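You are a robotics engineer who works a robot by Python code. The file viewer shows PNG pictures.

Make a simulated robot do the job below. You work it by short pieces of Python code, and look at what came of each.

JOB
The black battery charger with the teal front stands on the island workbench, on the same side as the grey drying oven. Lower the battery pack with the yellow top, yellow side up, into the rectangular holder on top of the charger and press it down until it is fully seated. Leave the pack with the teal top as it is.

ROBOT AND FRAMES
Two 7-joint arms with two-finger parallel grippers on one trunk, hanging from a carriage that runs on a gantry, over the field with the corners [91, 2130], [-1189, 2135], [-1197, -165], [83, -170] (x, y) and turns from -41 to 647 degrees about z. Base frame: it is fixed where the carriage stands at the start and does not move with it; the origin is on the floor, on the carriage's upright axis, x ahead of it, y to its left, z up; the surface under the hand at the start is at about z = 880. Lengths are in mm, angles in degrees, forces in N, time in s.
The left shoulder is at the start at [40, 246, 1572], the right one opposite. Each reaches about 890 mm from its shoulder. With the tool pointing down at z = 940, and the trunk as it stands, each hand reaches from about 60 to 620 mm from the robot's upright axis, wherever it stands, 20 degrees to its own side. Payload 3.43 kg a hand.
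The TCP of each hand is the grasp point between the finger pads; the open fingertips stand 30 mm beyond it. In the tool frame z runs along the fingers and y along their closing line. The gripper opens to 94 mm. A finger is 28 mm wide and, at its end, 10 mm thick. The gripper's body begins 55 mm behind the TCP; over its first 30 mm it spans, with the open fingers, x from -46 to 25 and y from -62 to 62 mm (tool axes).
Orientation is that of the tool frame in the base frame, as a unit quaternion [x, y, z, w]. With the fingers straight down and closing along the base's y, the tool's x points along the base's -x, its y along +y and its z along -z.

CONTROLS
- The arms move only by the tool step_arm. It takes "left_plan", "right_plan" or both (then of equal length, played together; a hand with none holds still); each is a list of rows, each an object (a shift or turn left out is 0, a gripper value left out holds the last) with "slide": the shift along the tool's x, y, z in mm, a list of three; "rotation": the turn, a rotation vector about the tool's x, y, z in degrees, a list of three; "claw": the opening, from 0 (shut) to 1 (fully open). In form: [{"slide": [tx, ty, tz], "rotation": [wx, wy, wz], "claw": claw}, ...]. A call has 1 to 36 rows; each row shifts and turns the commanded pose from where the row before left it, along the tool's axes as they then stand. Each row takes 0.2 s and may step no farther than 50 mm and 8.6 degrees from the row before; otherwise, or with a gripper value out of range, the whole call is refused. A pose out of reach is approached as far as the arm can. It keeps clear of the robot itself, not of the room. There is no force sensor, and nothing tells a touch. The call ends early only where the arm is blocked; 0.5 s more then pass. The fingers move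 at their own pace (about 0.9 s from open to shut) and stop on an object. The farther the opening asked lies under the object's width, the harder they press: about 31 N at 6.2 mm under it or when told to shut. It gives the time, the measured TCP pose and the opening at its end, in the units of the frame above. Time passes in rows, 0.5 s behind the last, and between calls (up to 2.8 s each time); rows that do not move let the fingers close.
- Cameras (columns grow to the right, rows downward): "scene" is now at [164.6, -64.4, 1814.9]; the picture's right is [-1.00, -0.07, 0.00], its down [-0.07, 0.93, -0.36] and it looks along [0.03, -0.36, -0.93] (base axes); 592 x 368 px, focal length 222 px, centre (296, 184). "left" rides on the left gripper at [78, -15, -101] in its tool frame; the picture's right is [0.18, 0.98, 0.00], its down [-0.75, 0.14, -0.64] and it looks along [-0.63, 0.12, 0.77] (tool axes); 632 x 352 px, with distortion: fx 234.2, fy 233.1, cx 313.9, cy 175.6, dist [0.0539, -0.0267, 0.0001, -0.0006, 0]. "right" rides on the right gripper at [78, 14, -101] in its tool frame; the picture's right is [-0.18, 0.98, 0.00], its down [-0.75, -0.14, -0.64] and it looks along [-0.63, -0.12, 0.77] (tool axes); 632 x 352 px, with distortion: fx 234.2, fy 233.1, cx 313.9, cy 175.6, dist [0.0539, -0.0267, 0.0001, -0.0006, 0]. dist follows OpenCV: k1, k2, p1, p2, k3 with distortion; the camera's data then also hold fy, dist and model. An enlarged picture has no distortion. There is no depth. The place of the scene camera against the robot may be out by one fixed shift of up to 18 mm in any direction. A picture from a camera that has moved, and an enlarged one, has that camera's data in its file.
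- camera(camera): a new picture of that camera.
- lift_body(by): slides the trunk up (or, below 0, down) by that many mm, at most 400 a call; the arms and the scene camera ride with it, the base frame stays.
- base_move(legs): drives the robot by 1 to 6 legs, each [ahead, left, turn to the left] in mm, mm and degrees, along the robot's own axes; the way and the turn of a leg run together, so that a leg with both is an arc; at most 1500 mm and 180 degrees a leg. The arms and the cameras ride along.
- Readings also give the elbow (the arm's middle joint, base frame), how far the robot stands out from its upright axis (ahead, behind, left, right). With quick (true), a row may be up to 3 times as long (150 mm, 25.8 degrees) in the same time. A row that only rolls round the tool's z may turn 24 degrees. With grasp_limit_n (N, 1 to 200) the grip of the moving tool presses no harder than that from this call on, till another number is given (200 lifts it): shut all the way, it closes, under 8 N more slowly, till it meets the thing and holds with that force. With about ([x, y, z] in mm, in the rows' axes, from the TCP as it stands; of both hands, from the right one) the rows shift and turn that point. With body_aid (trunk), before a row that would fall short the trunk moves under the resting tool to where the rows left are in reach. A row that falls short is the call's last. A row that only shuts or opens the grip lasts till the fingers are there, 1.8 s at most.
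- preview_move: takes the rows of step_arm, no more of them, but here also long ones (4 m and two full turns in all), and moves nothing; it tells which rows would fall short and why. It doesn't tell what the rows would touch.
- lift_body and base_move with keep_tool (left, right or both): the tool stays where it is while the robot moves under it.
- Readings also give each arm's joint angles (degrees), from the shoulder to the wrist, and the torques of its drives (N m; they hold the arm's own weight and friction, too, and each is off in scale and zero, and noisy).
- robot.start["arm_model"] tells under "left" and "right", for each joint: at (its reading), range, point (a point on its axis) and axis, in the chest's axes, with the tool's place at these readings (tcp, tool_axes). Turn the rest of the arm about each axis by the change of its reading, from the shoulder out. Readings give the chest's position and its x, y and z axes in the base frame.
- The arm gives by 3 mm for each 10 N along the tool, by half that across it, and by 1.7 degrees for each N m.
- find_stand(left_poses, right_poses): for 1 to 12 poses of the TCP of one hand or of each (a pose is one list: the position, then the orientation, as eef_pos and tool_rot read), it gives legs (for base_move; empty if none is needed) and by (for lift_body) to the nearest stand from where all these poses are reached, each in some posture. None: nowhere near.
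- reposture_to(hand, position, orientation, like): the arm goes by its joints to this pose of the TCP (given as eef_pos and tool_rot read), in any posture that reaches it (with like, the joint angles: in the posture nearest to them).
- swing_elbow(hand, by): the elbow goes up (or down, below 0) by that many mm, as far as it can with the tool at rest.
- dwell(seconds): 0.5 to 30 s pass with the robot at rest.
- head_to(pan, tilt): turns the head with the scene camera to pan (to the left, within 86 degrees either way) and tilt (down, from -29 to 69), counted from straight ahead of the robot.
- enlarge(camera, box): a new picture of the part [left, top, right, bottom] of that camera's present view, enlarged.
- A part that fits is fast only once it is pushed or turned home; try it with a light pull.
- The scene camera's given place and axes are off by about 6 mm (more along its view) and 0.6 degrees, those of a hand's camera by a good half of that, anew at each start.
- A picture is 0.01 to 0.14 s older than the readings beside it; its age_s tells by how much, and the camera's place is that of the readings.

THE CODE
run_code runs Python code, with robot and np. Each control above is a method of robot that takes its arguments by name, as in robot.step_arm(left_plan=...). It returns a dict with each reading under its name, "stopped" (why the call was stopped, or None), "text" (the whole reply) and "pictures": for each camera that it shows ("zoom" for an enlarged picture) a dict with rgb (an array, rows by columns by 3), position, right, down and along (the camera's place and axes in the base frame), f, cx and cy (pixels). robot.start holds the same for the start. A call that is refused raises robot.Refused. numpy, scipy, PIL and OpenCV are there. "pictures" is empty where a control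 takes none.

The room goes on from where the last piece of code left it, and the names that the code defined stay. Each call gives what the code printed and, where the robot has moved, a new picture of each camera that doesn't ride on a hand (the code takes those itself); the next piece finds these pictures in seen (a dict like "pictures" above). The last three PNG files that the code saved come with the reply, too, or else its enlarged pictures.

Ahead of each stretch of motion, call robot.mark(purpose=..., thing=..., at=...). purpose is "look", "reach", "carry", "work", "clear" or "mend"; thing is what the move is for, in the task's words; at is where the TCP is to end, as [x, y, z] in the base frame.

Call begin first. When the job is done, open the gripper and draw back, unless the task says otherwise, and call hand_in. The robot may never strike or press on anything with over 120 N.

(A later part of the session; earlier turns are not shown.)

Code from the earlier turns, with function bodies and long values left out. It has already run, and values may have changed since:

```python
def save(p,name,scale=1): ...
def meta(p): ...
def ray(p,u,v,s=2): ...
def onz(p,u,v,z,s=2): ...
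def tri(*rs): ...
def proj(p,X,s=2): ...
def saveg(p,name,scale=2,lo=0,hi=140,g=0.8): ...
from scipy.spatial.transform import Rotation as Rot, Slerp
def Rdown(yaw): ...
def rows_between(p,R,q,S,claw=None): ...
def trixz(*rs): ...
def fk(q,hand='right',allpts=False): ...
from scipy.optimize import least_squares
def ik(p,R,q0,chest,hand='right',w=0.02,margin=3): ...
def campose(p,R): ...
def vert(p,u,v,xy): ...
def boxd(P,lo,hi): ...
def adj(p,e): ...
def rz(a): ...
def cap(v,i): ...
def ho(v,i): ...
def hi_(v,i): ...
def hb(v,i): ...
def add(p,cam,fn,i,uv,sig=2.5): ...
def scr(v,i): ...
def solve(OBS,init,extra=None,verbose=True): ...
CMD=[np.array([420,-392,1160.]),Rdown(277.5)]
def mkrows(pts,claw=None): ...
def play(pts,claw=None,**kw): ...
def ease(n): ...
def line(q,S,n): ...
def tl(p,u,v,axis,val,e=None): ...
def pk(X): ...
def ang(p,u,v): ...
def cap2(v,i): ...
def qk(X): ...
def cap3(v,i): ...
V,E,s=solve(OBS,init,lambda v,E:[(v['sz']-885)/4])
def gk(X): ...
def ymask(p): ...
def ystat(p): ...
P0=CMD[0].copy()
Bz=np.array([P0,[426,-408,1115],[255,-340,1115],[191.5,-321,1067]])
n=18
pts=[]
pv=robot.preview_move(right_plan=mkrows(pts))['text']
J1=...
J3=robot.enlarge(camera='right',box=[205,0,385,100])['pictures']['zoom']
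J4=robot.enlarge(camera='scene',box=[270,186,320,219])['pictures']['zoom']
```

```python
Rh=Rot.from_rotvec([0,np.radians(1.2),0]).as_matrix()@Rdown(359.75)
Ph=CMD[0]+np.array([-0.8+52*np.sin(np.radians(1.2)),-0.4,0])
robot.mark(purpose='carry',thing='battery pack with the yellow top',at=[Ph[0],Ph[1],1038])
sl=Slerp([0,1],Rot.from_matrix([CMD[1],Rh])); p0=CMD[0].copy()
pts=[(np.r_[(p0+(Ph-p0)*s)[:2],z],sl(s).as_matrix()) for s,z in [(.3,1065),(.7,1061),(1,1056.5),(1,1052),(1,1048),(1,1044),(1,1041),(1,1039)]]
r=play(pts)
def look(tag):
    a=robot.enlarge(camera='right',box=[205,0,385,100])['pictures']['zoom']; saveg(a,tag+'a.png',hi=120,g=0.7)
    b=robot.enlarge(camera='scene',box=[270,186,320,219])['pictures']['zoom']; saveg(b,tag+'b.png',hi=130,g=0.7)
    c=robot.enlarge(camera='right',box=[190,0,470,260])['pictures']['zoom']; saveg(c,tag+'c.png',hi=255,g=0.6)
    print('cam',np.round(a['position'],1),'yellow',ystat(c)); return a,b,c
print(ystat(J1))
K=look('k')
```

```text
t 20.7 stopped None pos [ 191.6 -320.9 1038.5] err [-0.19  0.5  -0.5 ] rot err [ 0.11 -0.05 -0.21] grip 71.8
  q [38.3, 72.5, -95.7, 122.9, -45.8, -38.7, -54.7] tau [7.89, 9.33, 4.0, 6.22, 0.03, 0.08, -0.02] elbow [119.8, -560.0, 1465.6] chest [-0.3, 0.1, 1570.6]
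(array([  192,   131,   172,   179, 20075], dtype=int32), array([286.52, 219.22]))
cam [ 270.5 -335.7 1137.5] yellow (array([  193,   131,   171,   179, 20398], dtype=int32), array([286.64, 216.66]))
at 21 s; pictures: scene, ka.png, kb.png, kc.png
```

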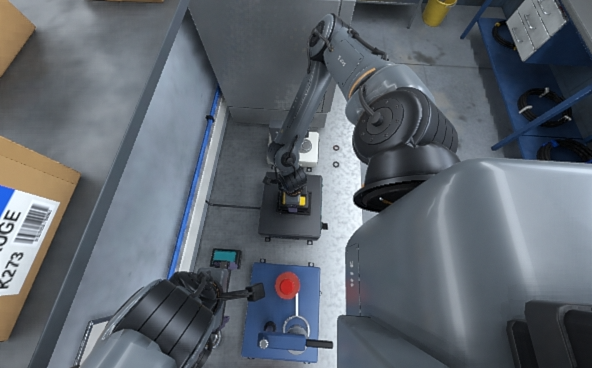

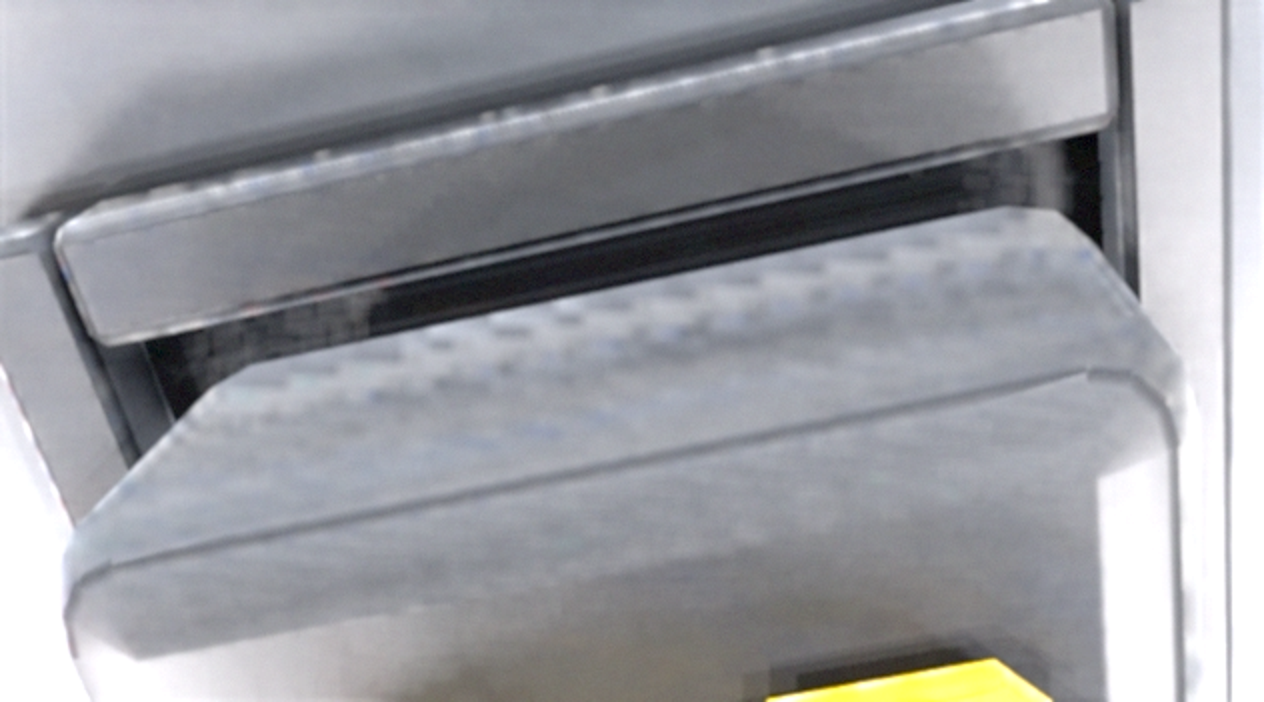

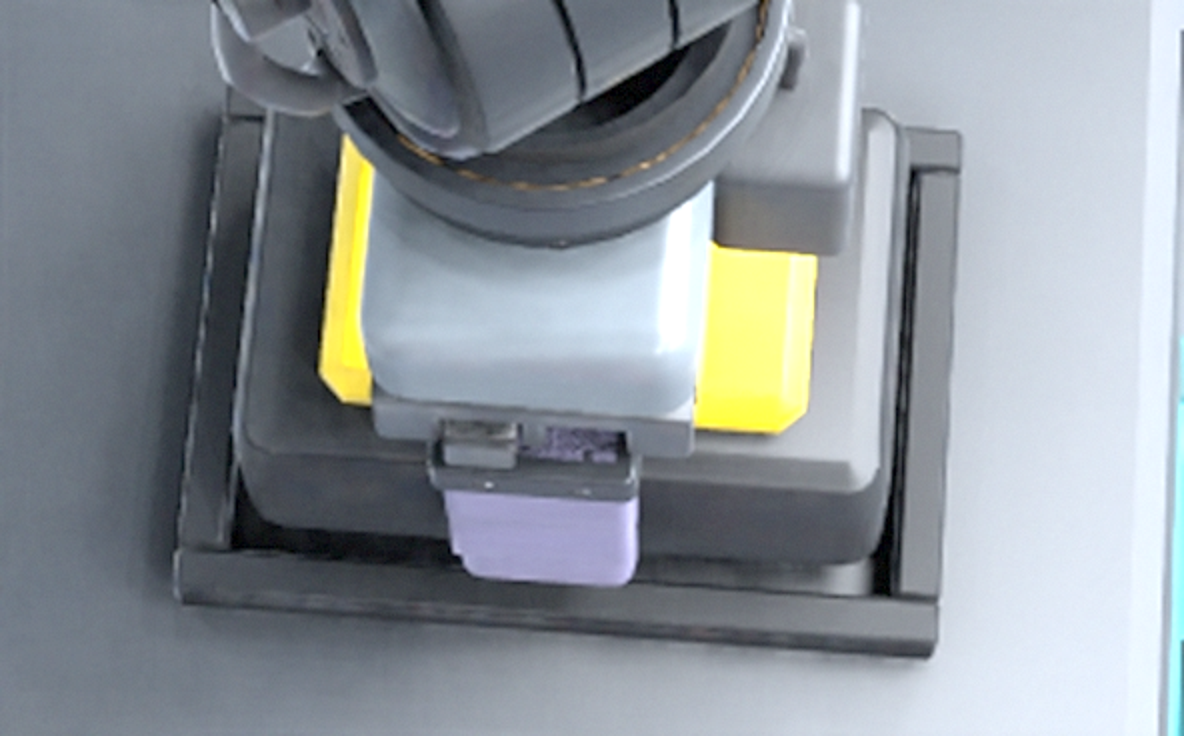

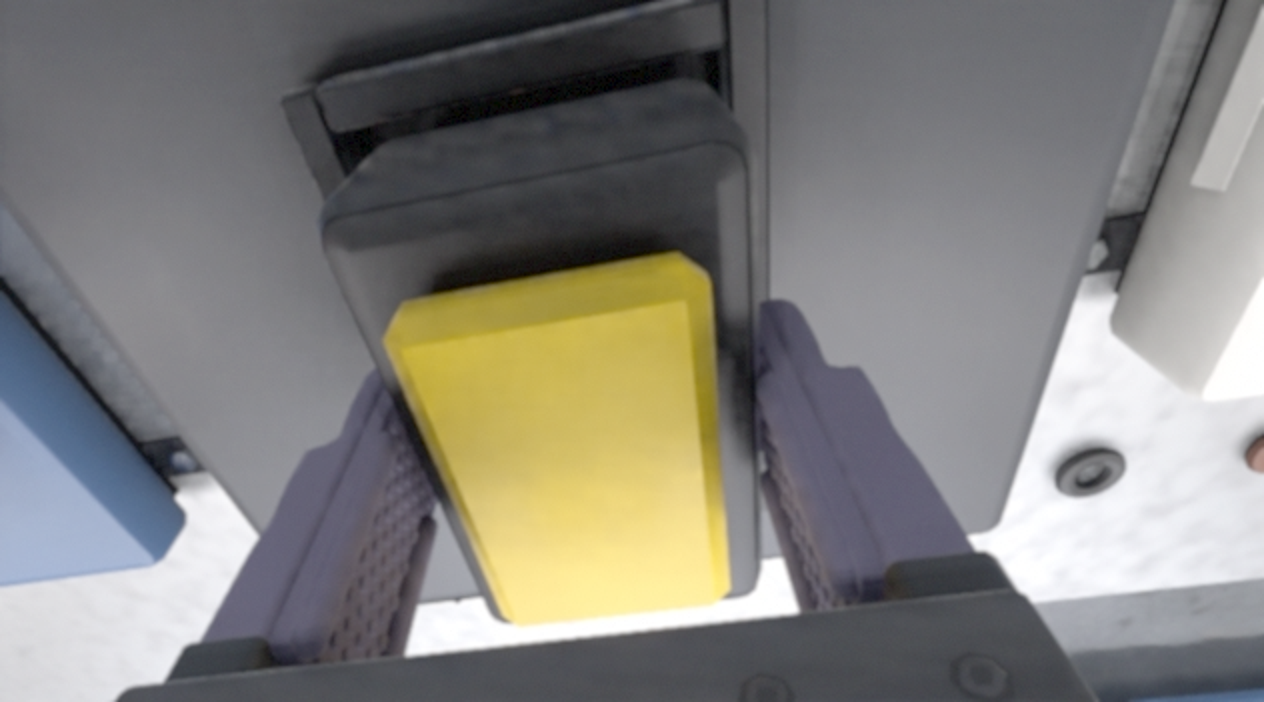

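```python
k=adj(K[0],E['R'])
a,b=onz(k,103,338,995),onz(k,1103,122,995); print('rim',a,b,np.linalg.norm(a-b),(a+b)/2)
a,b=onz(k,246,366,989),onz(k,1003,206,989); print('pack',a,b,np.linalg.norm(a-b),(a+b)/2)
robot.mark(purpose='work',thing='battery pack with the yellow top',at=[Ph[0],Ph[1],1027])
r=play([(np.r_[Ph[:2],z],Rh) for z in (1037,1034.5,1032,1029.5,1027.5,1026)])
M=look('m')
```

```text
rim [ 248.85 -280.73  995.  ] [ 248.96 -355.73  995.  ] 74.99307580246881 [ 248.91 -318.23  995.  ]
pack [ 243.91 -288.67  989.  ] [ 244.   -348.92  989.  ] 60.25107292987853 [ 243.96 -318.79  989.  ]
t 22.2 stopped None pos [ 193.  -321.1 1032.9] err [1.21 0.3  6.9 ] rot err [-0.   -0.86 -0.21] grip 71.9
  q [37.4, 71.9, -96.0, 122.1, -43.7, -39.6, -56.0] tau [5.38, 8.2, 1.69, 1.44, 0.27, 0.26, -0.21] elbow [121.5, -555.7, 1459.8] chest [-0.1, -0.4, 1570.8]
cam [ 271.3 -334.4 1132.6] yellow (array([  193,   133,   171,   178, 20192], dtype=int32), array([286.4 , 221.78]))
at 22 s; pictures: scene, ma.png, mb.png, mc.png
```

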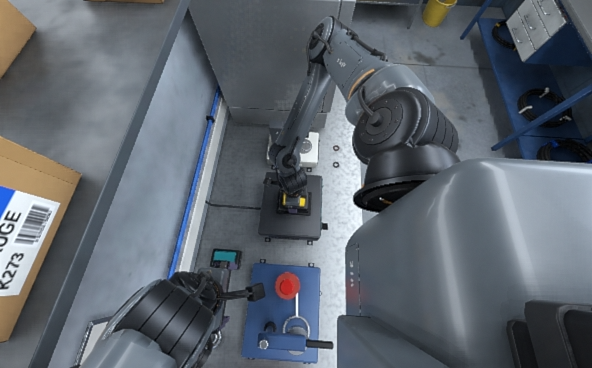

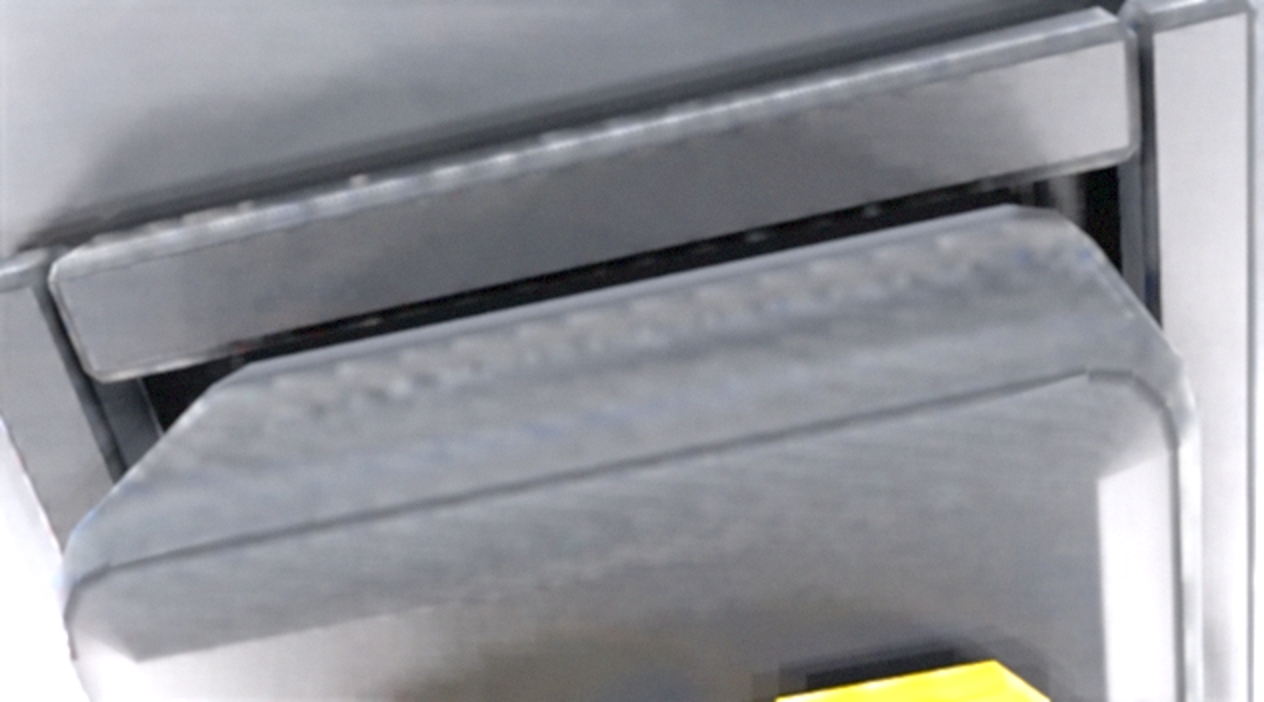

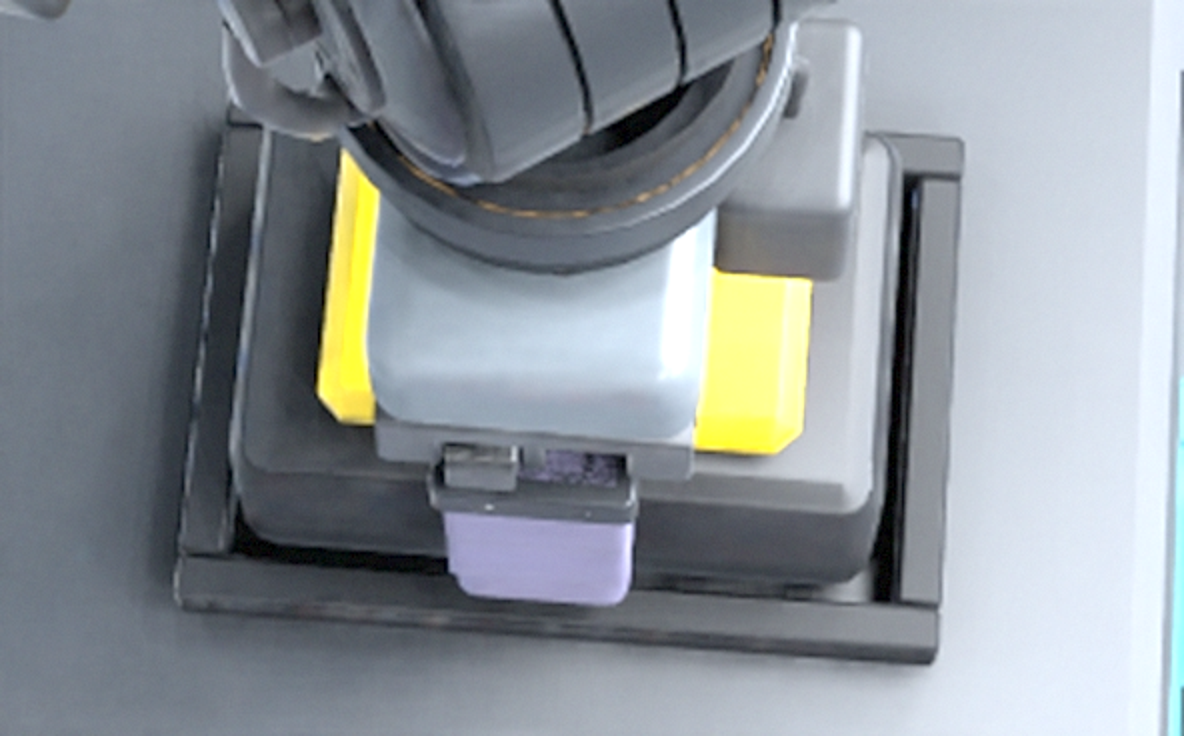

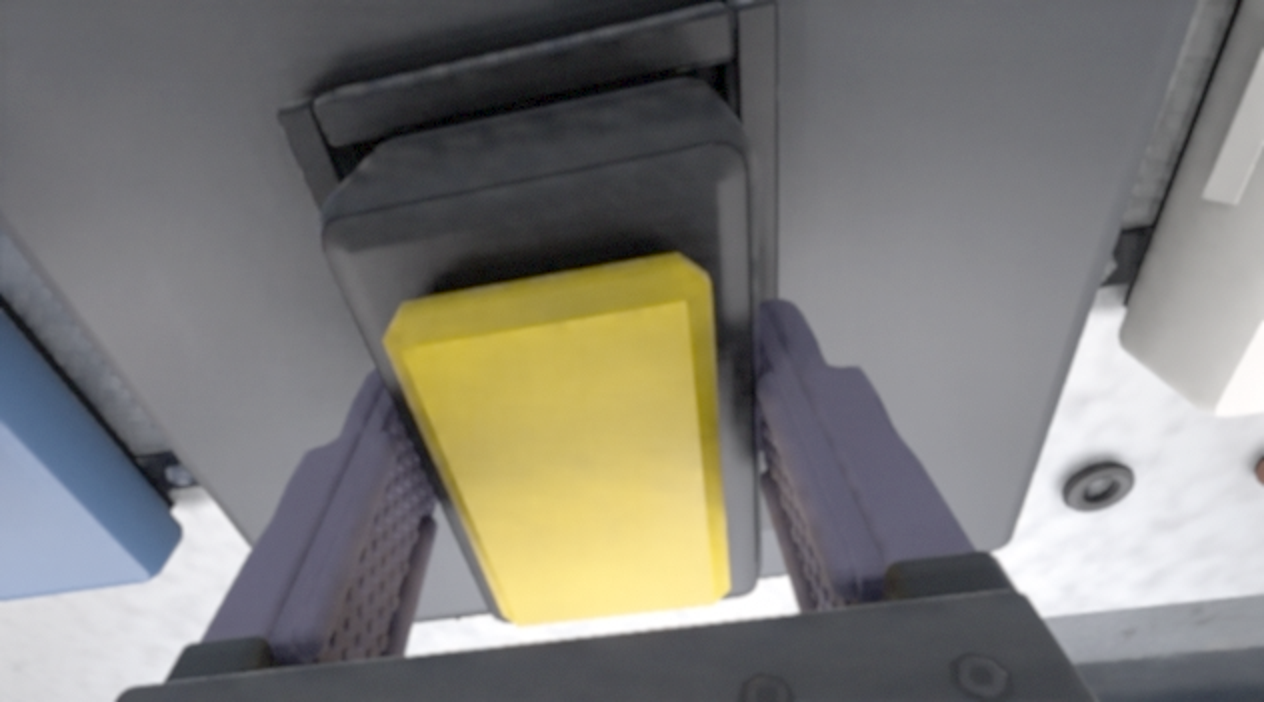

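```python
m0,m1=adj(M[0],E['R']),adj(M[1],E['S'])
print('rim corner',tri(ray(m0,103,375),ray(m1,223,550)),'pack low corner',tri(ray(m0,210,392),ray(m1,262,540)))
robot.mark(purpose='work',thing='battery pack with the yellow top',at=[Ph[0],Ph[1],1031])
r=play([(np.r_[Ph[:2],z],Rh) for z in (1024.5,1023,1021.5,1020.5)])
N=look('n')
```

```text
rim corner (array([ 249.92, -282.49,  998.44]), [0.8, 0.8]) pack low corner (array([ 244.97, -286.75,  989.21]), [1.7, 1.7])
t 23.1 stopped None pos [ 193.1 -321.1 1032.8] err [ 1.31  0.3  12.3 ] rot err [-0.   -0.74 -0.21] grip 71.9
  q [37.4, 71.7, -95.9, 122.0, -43.9, -39.6, -55.9] tau [4.29, 6.51, 0.63, -1.68, 0.23, -0.25, 0.13] elbow [118.8, -559.7, 1458.5] chest [0.2, -0.3, 1569.3]
cam [ 271.6 -334.4 1132.5] yellow (array([  192,   132,   172,   178, 20703], dtype=int32), array([286.34, 217.8 ]))
at 23 s; pictures: scene, na.png, nb.png, nc.png
```

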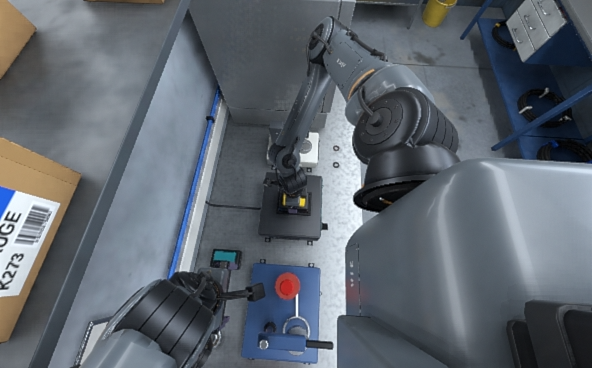

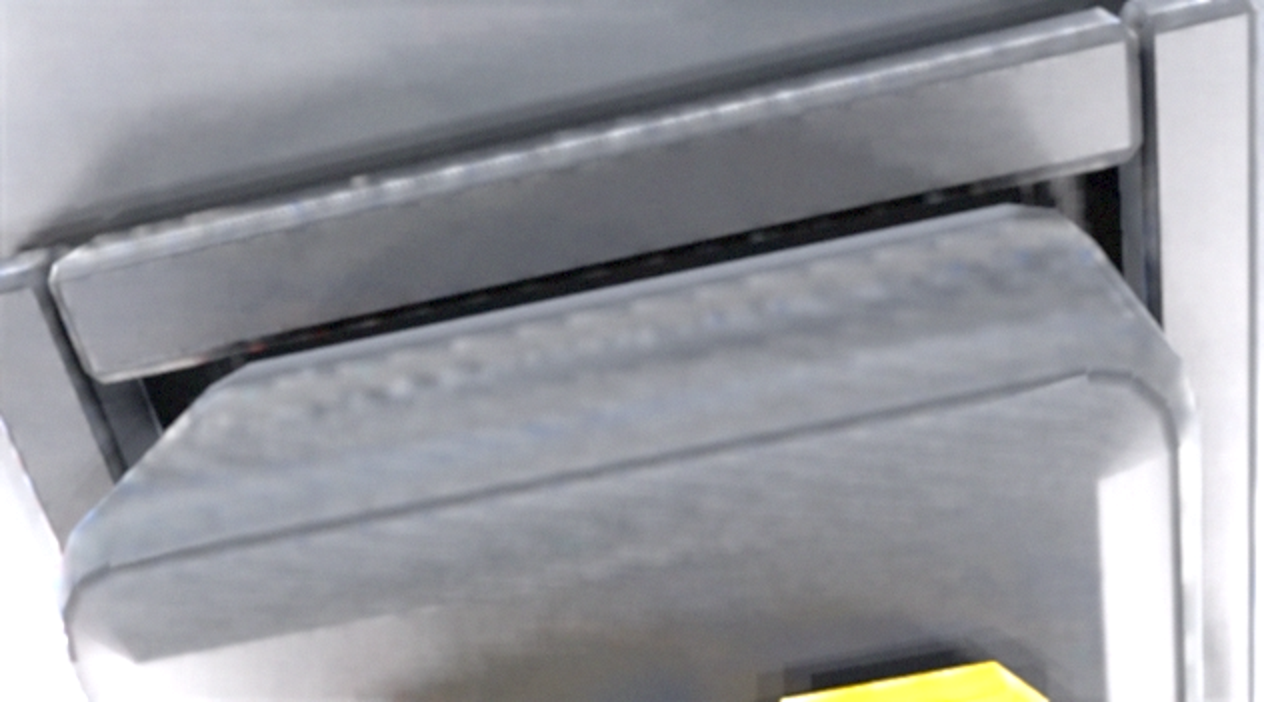

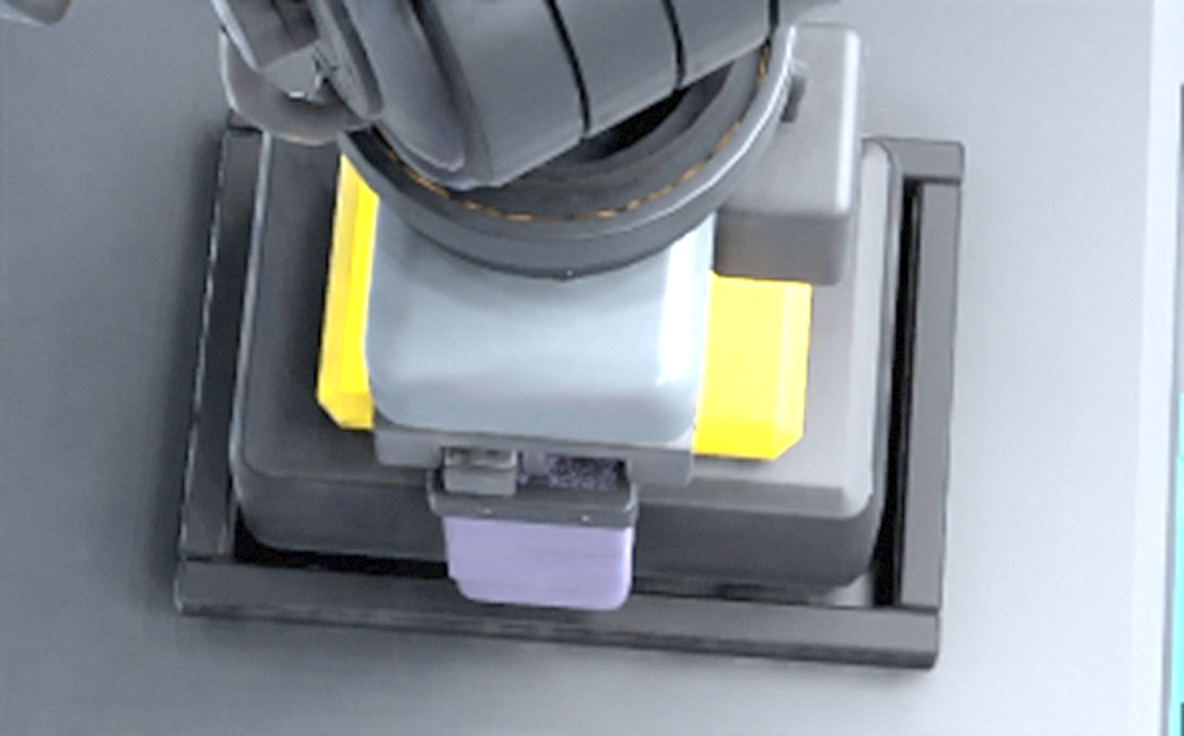

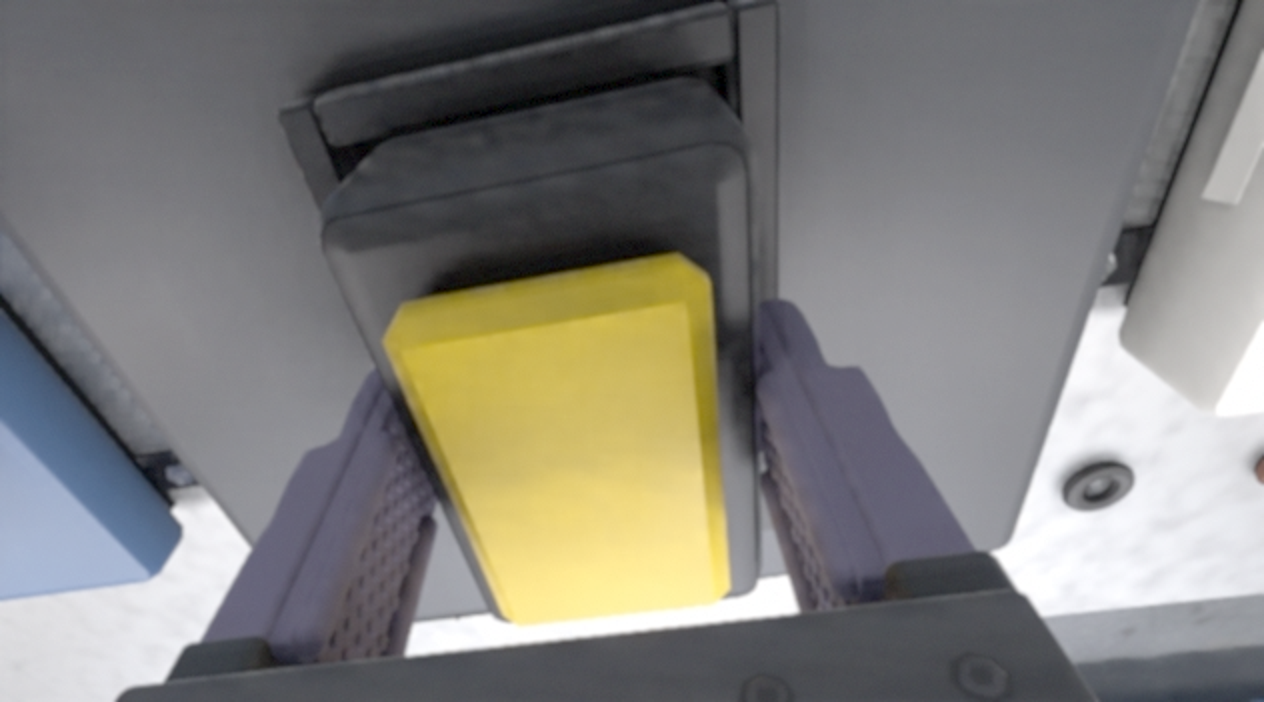

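```python
robot.mark(purpose='work',thing='battery pack with the yellow top',at=[Ph[0],Ph[1],1034])
r=play([(np.r_[Ph[:2],z],Rh) for z in (1024,1029,1033,1035.5,1036.5)])
O=look('o')
```

```text
t 24.3 stopped None pos [ 191.7 -320.9 1035. ] err [-0.09  0.5  -1.5 ] rot err [ 0.12 -0.05 -0.09] grip 71.9
  q [37.8, 72.2, -95.5, 122.5, -45.5, -38.9, -54.9] tau [7.95, 9.33, 3.92, 6.15, 0.03, -0.02, 0.0] elbow [118.8, -559.7, 1461.8] chest [-1.2, -0.5, 1569.9]
cam [ 269.9 -333.5 1135.5] yellow (array([  192,   132,   172,   178, 20005], dtype=int32), array([286.16, 213.31]))
at 24 s; pictures: scene, oa.png, ob.png, oc.png
```

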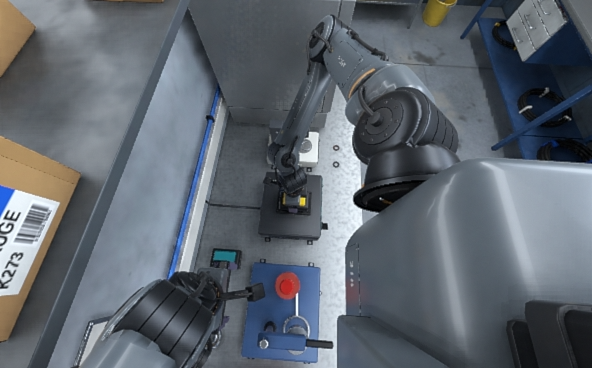

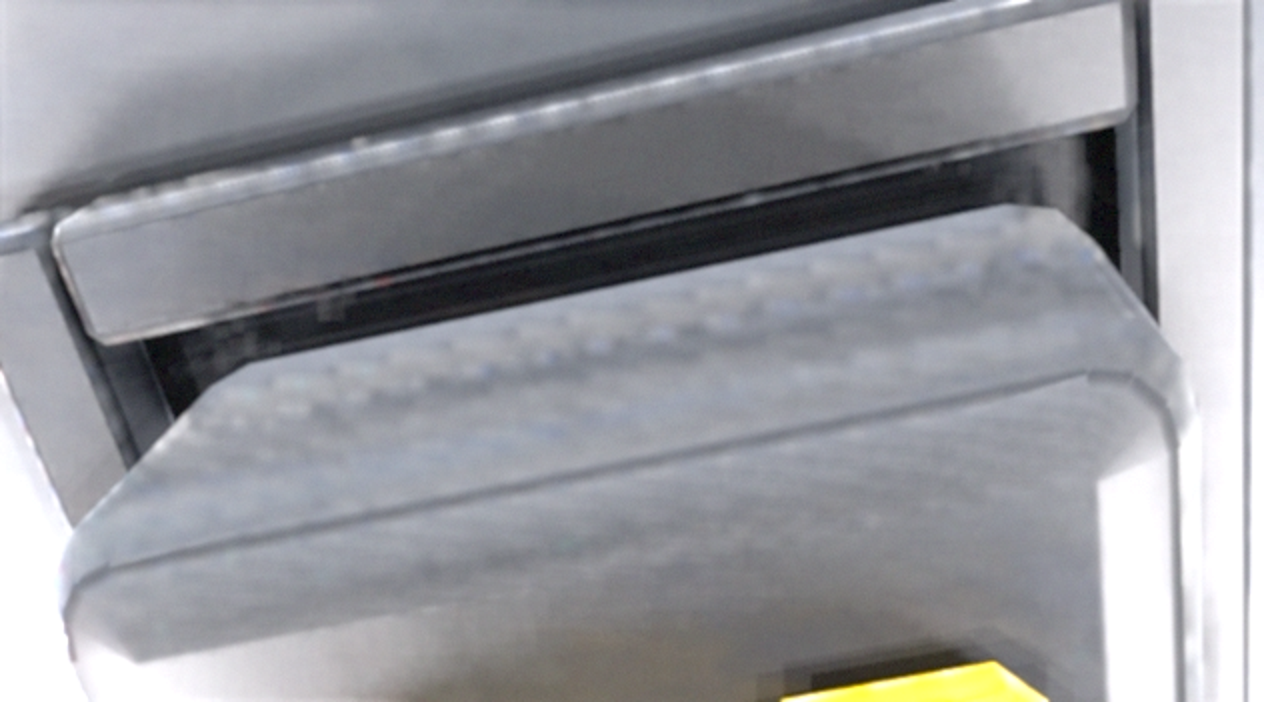

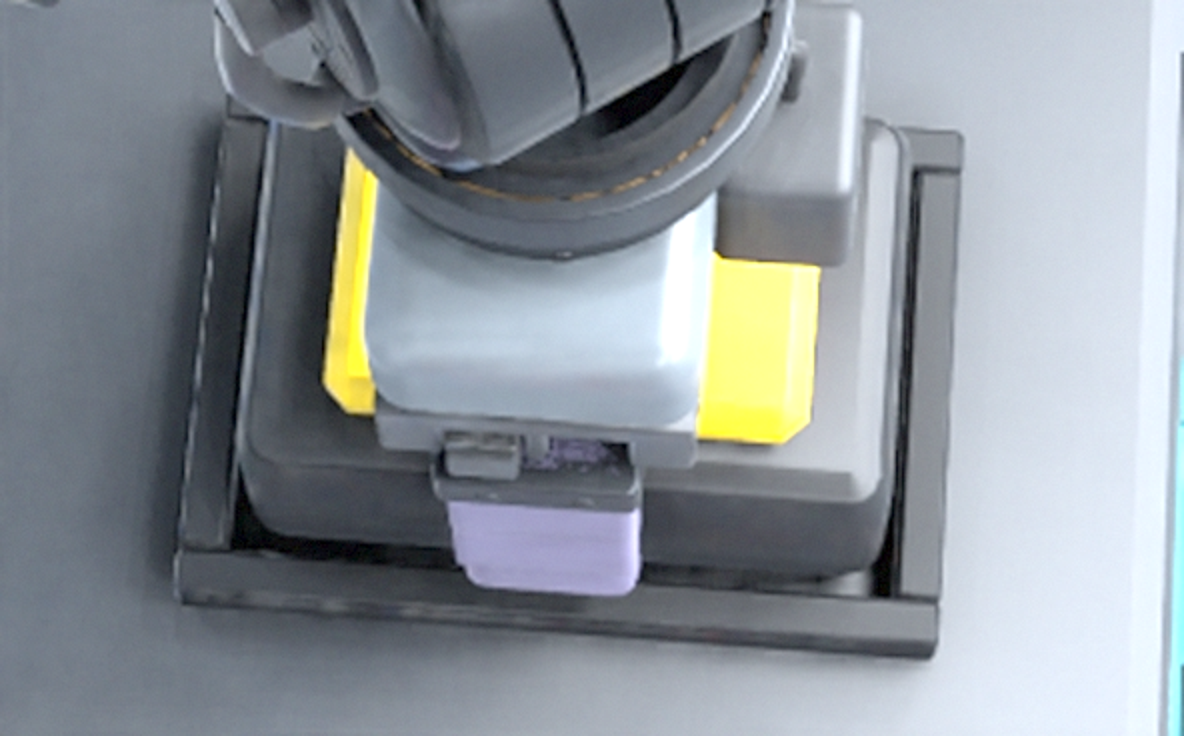

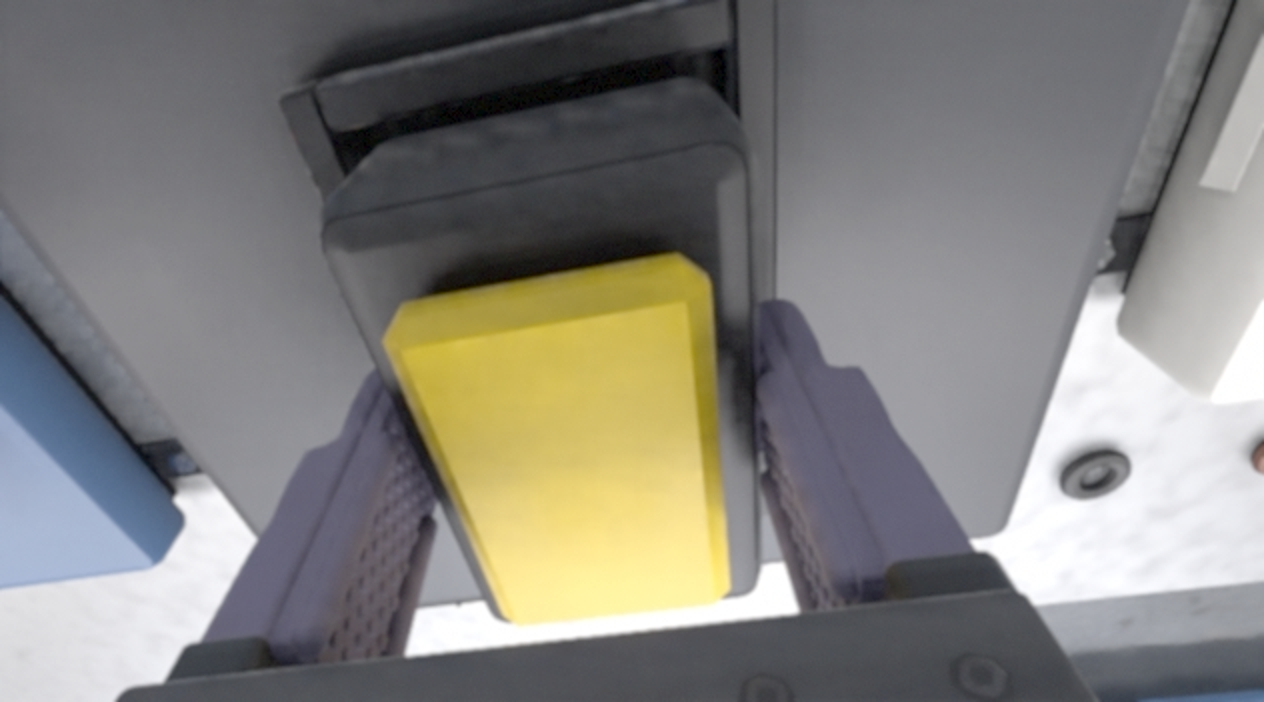

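```python
robot.mark(purpose='work',thing='battery pack with the yellow top',at=[191.2,-321,1032])
Rh2=Rot.from_rotvec([0,np.radians(0.4),0]).as_matrix()@Rdown(359.7)
Ph2=np.array([Ph[0]-52*np.sin(np.radians(0.8))+0.4,Ph[1]+0.2]); print(Ph,Ph2)
sl=Slerp([0,1],Rot.from_matrix([Rh,Rh2]))
pts=[(np.r_[Ph[:2]+(Ph2-Ph[:2])*s,z],sl(s).as_matrix()) for s,z in [(0,1040),(.2,1047),(.6,1053),(1,1055),(1,1053),(1,1048),(1,1043),(1,1039),(1,1036.5),(1,1035)]]
r=play(pts)
P1=robot.enlarge(camera='right',box=[205,0,385,100])['pictures']['zoom']; saveg(P1,'p1.png',hi=120,g=0.7); print(P1['position'])
r=play([(np.r_[Ph2,z],Rh2) for z in (1033.5,1032.5)])
P2=robot.enlarge(camera='right',box=[205,0,385,100])['pictures']['zoom']; saveg(P2,'p2.png',hi=120,g=0.7); print(P2['position'])
r=play([(np.r_[Ph2,z],Rh2) for z in (1031,1030)])
P3=robot.enlarge(camera='right',box=[205,0,385,100])['pictures']['zoom']; saveg(P3,'p3.png',hi=120,g=0.7); print(P3['position'])
```

```text
[ 191.79 -321.4  1067.  ] [ 191.46 -321.2 ]
t 26.6 stopped None pos [ 192.  -321.2 1035.7] err [0.54 0.   0.7 ] rot err [ 0.23 -0.29 -0.16] grip 71.8
  q [39.3, 72.6, -98.2, 122.8, -42.8, -39.5, -56.1] tau [7.63, 8.52, 4.24, 5.96, -0.03, 0.07, -0.01] elbow [119.1, -559.5, 1467.1] chest [-1.3, -0.5, 1569.9]
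[ 268.6 -335.5 1136.8]
t 27.3 stopped None pos [ 191.7 -322.1 1032.5] err [ 0.24 -0.9   0.  ] rot err [ 0.23 -0.17 -0.16] grip 71.9
  q [39.1, 72.4, -98.3, 122.4, -42.5, -39.4, -56.4] tau [8.31, 8.24, 3.86, 5.93, 0.23, -0.04, -0.08] elbow [122.1, -560.8, 1464.6] chest [-1.3, -0.5, 1569.9]
[ 268.7 -336.  1134.1]
t 27.8 stopped None pos [ 192.1 -322.  1032.2] err [ 0.64 -0.8   2.2 ] rot err [ 0.    0.06 -0.04] grip 71.9
  q [39.1, 72.1, -98.2, 122.3, -42.8, -39.5, -56.1] tau [6.86, 8.67, 3.13, 4.61, 0.46, -0.27, -0.14] elbow [118.6, -558.3, 1463.1] chest [-1.2, -0.7, 1570.1]
[ 269.4 -335.  1134.3]
at 28 s; pictures: scene, p1.png, p2.png, p3.png
```

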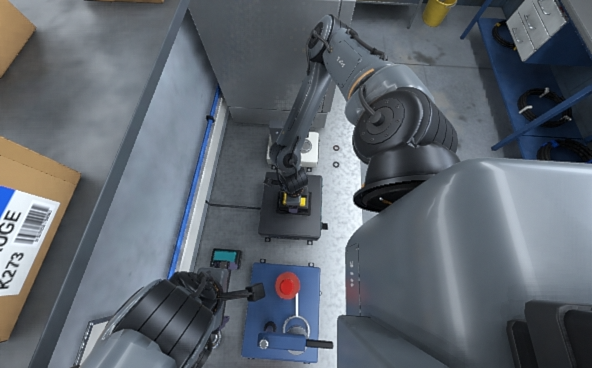

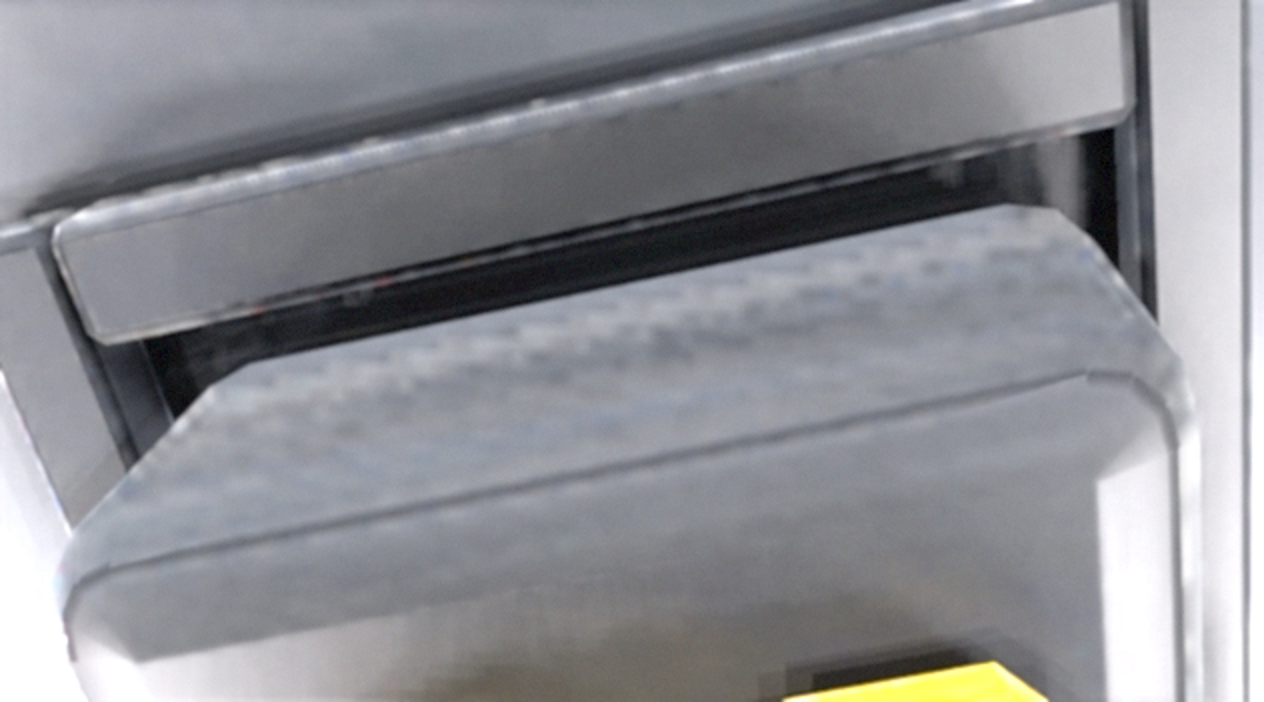

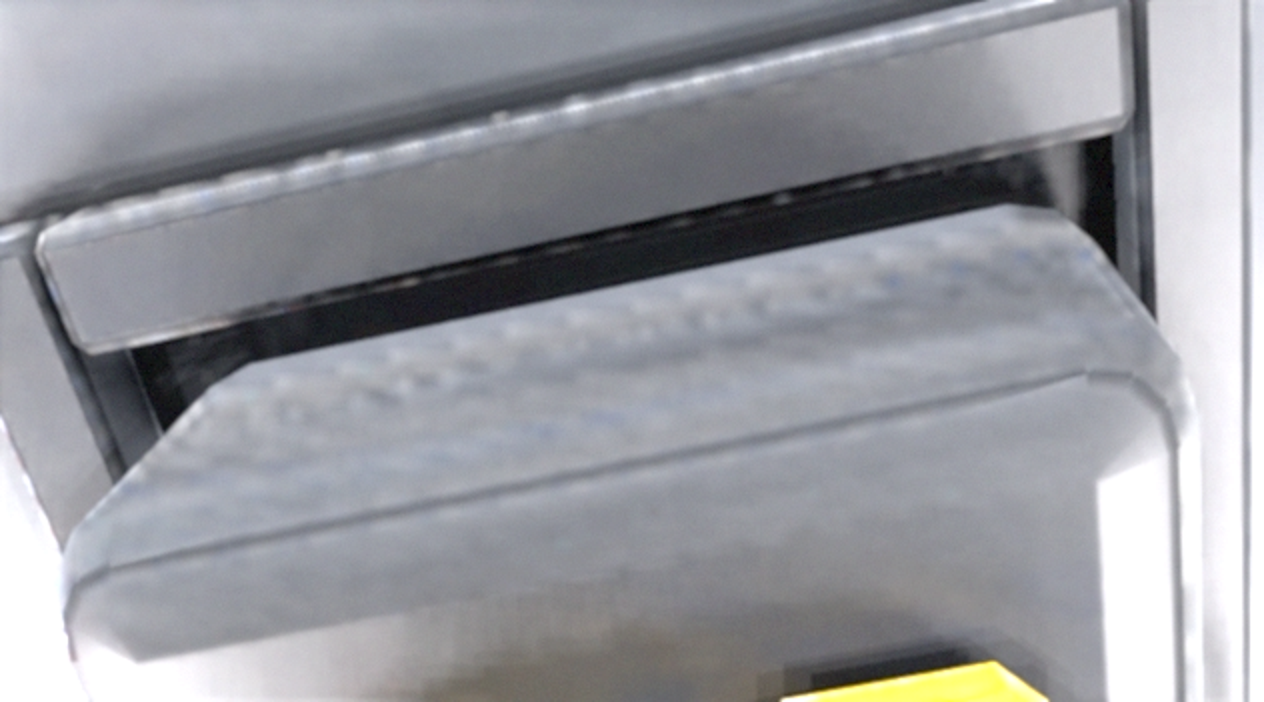

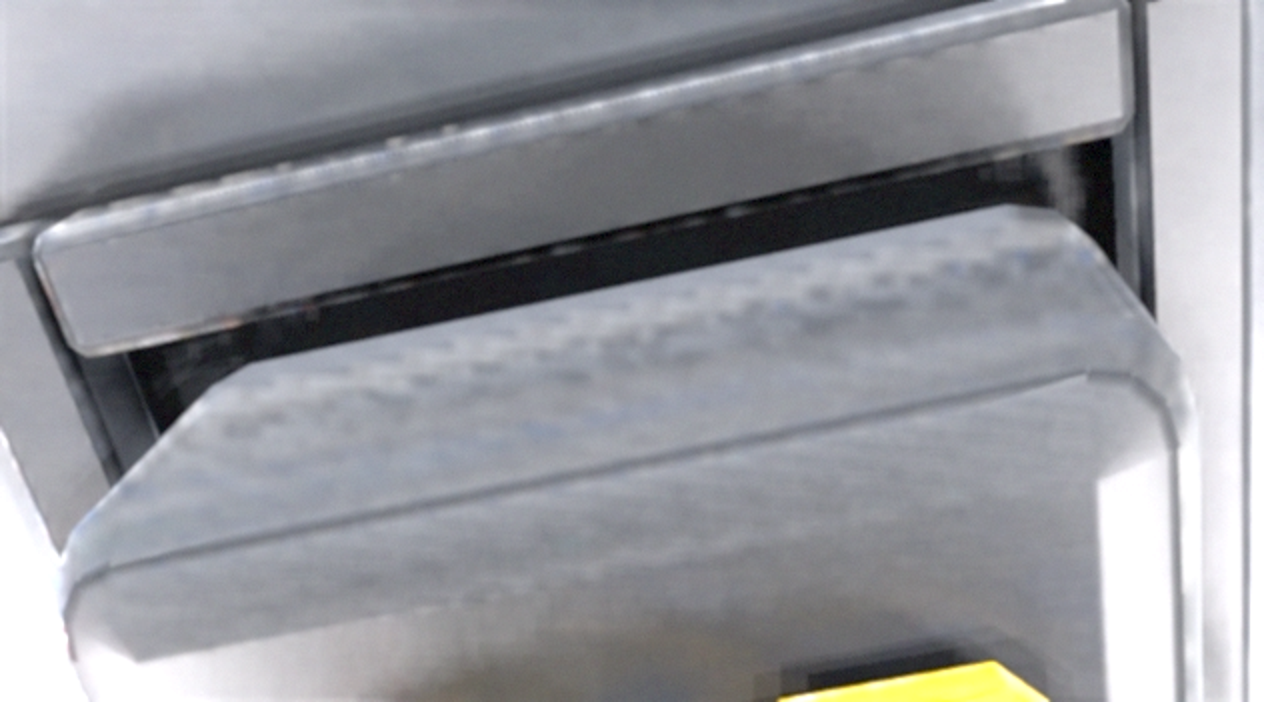

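```python
r=play([(np.r_[Ph2,z],Rh2) for z in (1027,1023.5,1020.5,1018,1016.5,1015.5,1015.5)])
Q=look('q')
```

```text
t 29.3 stopped None pos [ 192.2 -322.1 1032. ] err [ 0.74 -0.9  16.5 ] rot err [ 0.11 -0.29 -0.16] grip 71.9
  q [38.8, 72.0, -98.1, 122.3, -42.4, -39.8, -56.3] tau [3.66, 6.3, 0.3, -4.99, 0.91, -0.63, -0.03] elbow [121.5, -557.6, 1463.9] chest [-0.5, -1.9, 1570.1]
cam [ 268.1 -334.7 1132.5] yellow (array([  192,   131,   172,   178, 20256], dtype=int32), array([285.99, 212.52]))
at 29 s; pictures: scene, qa.png, qb.png, qc.png
```

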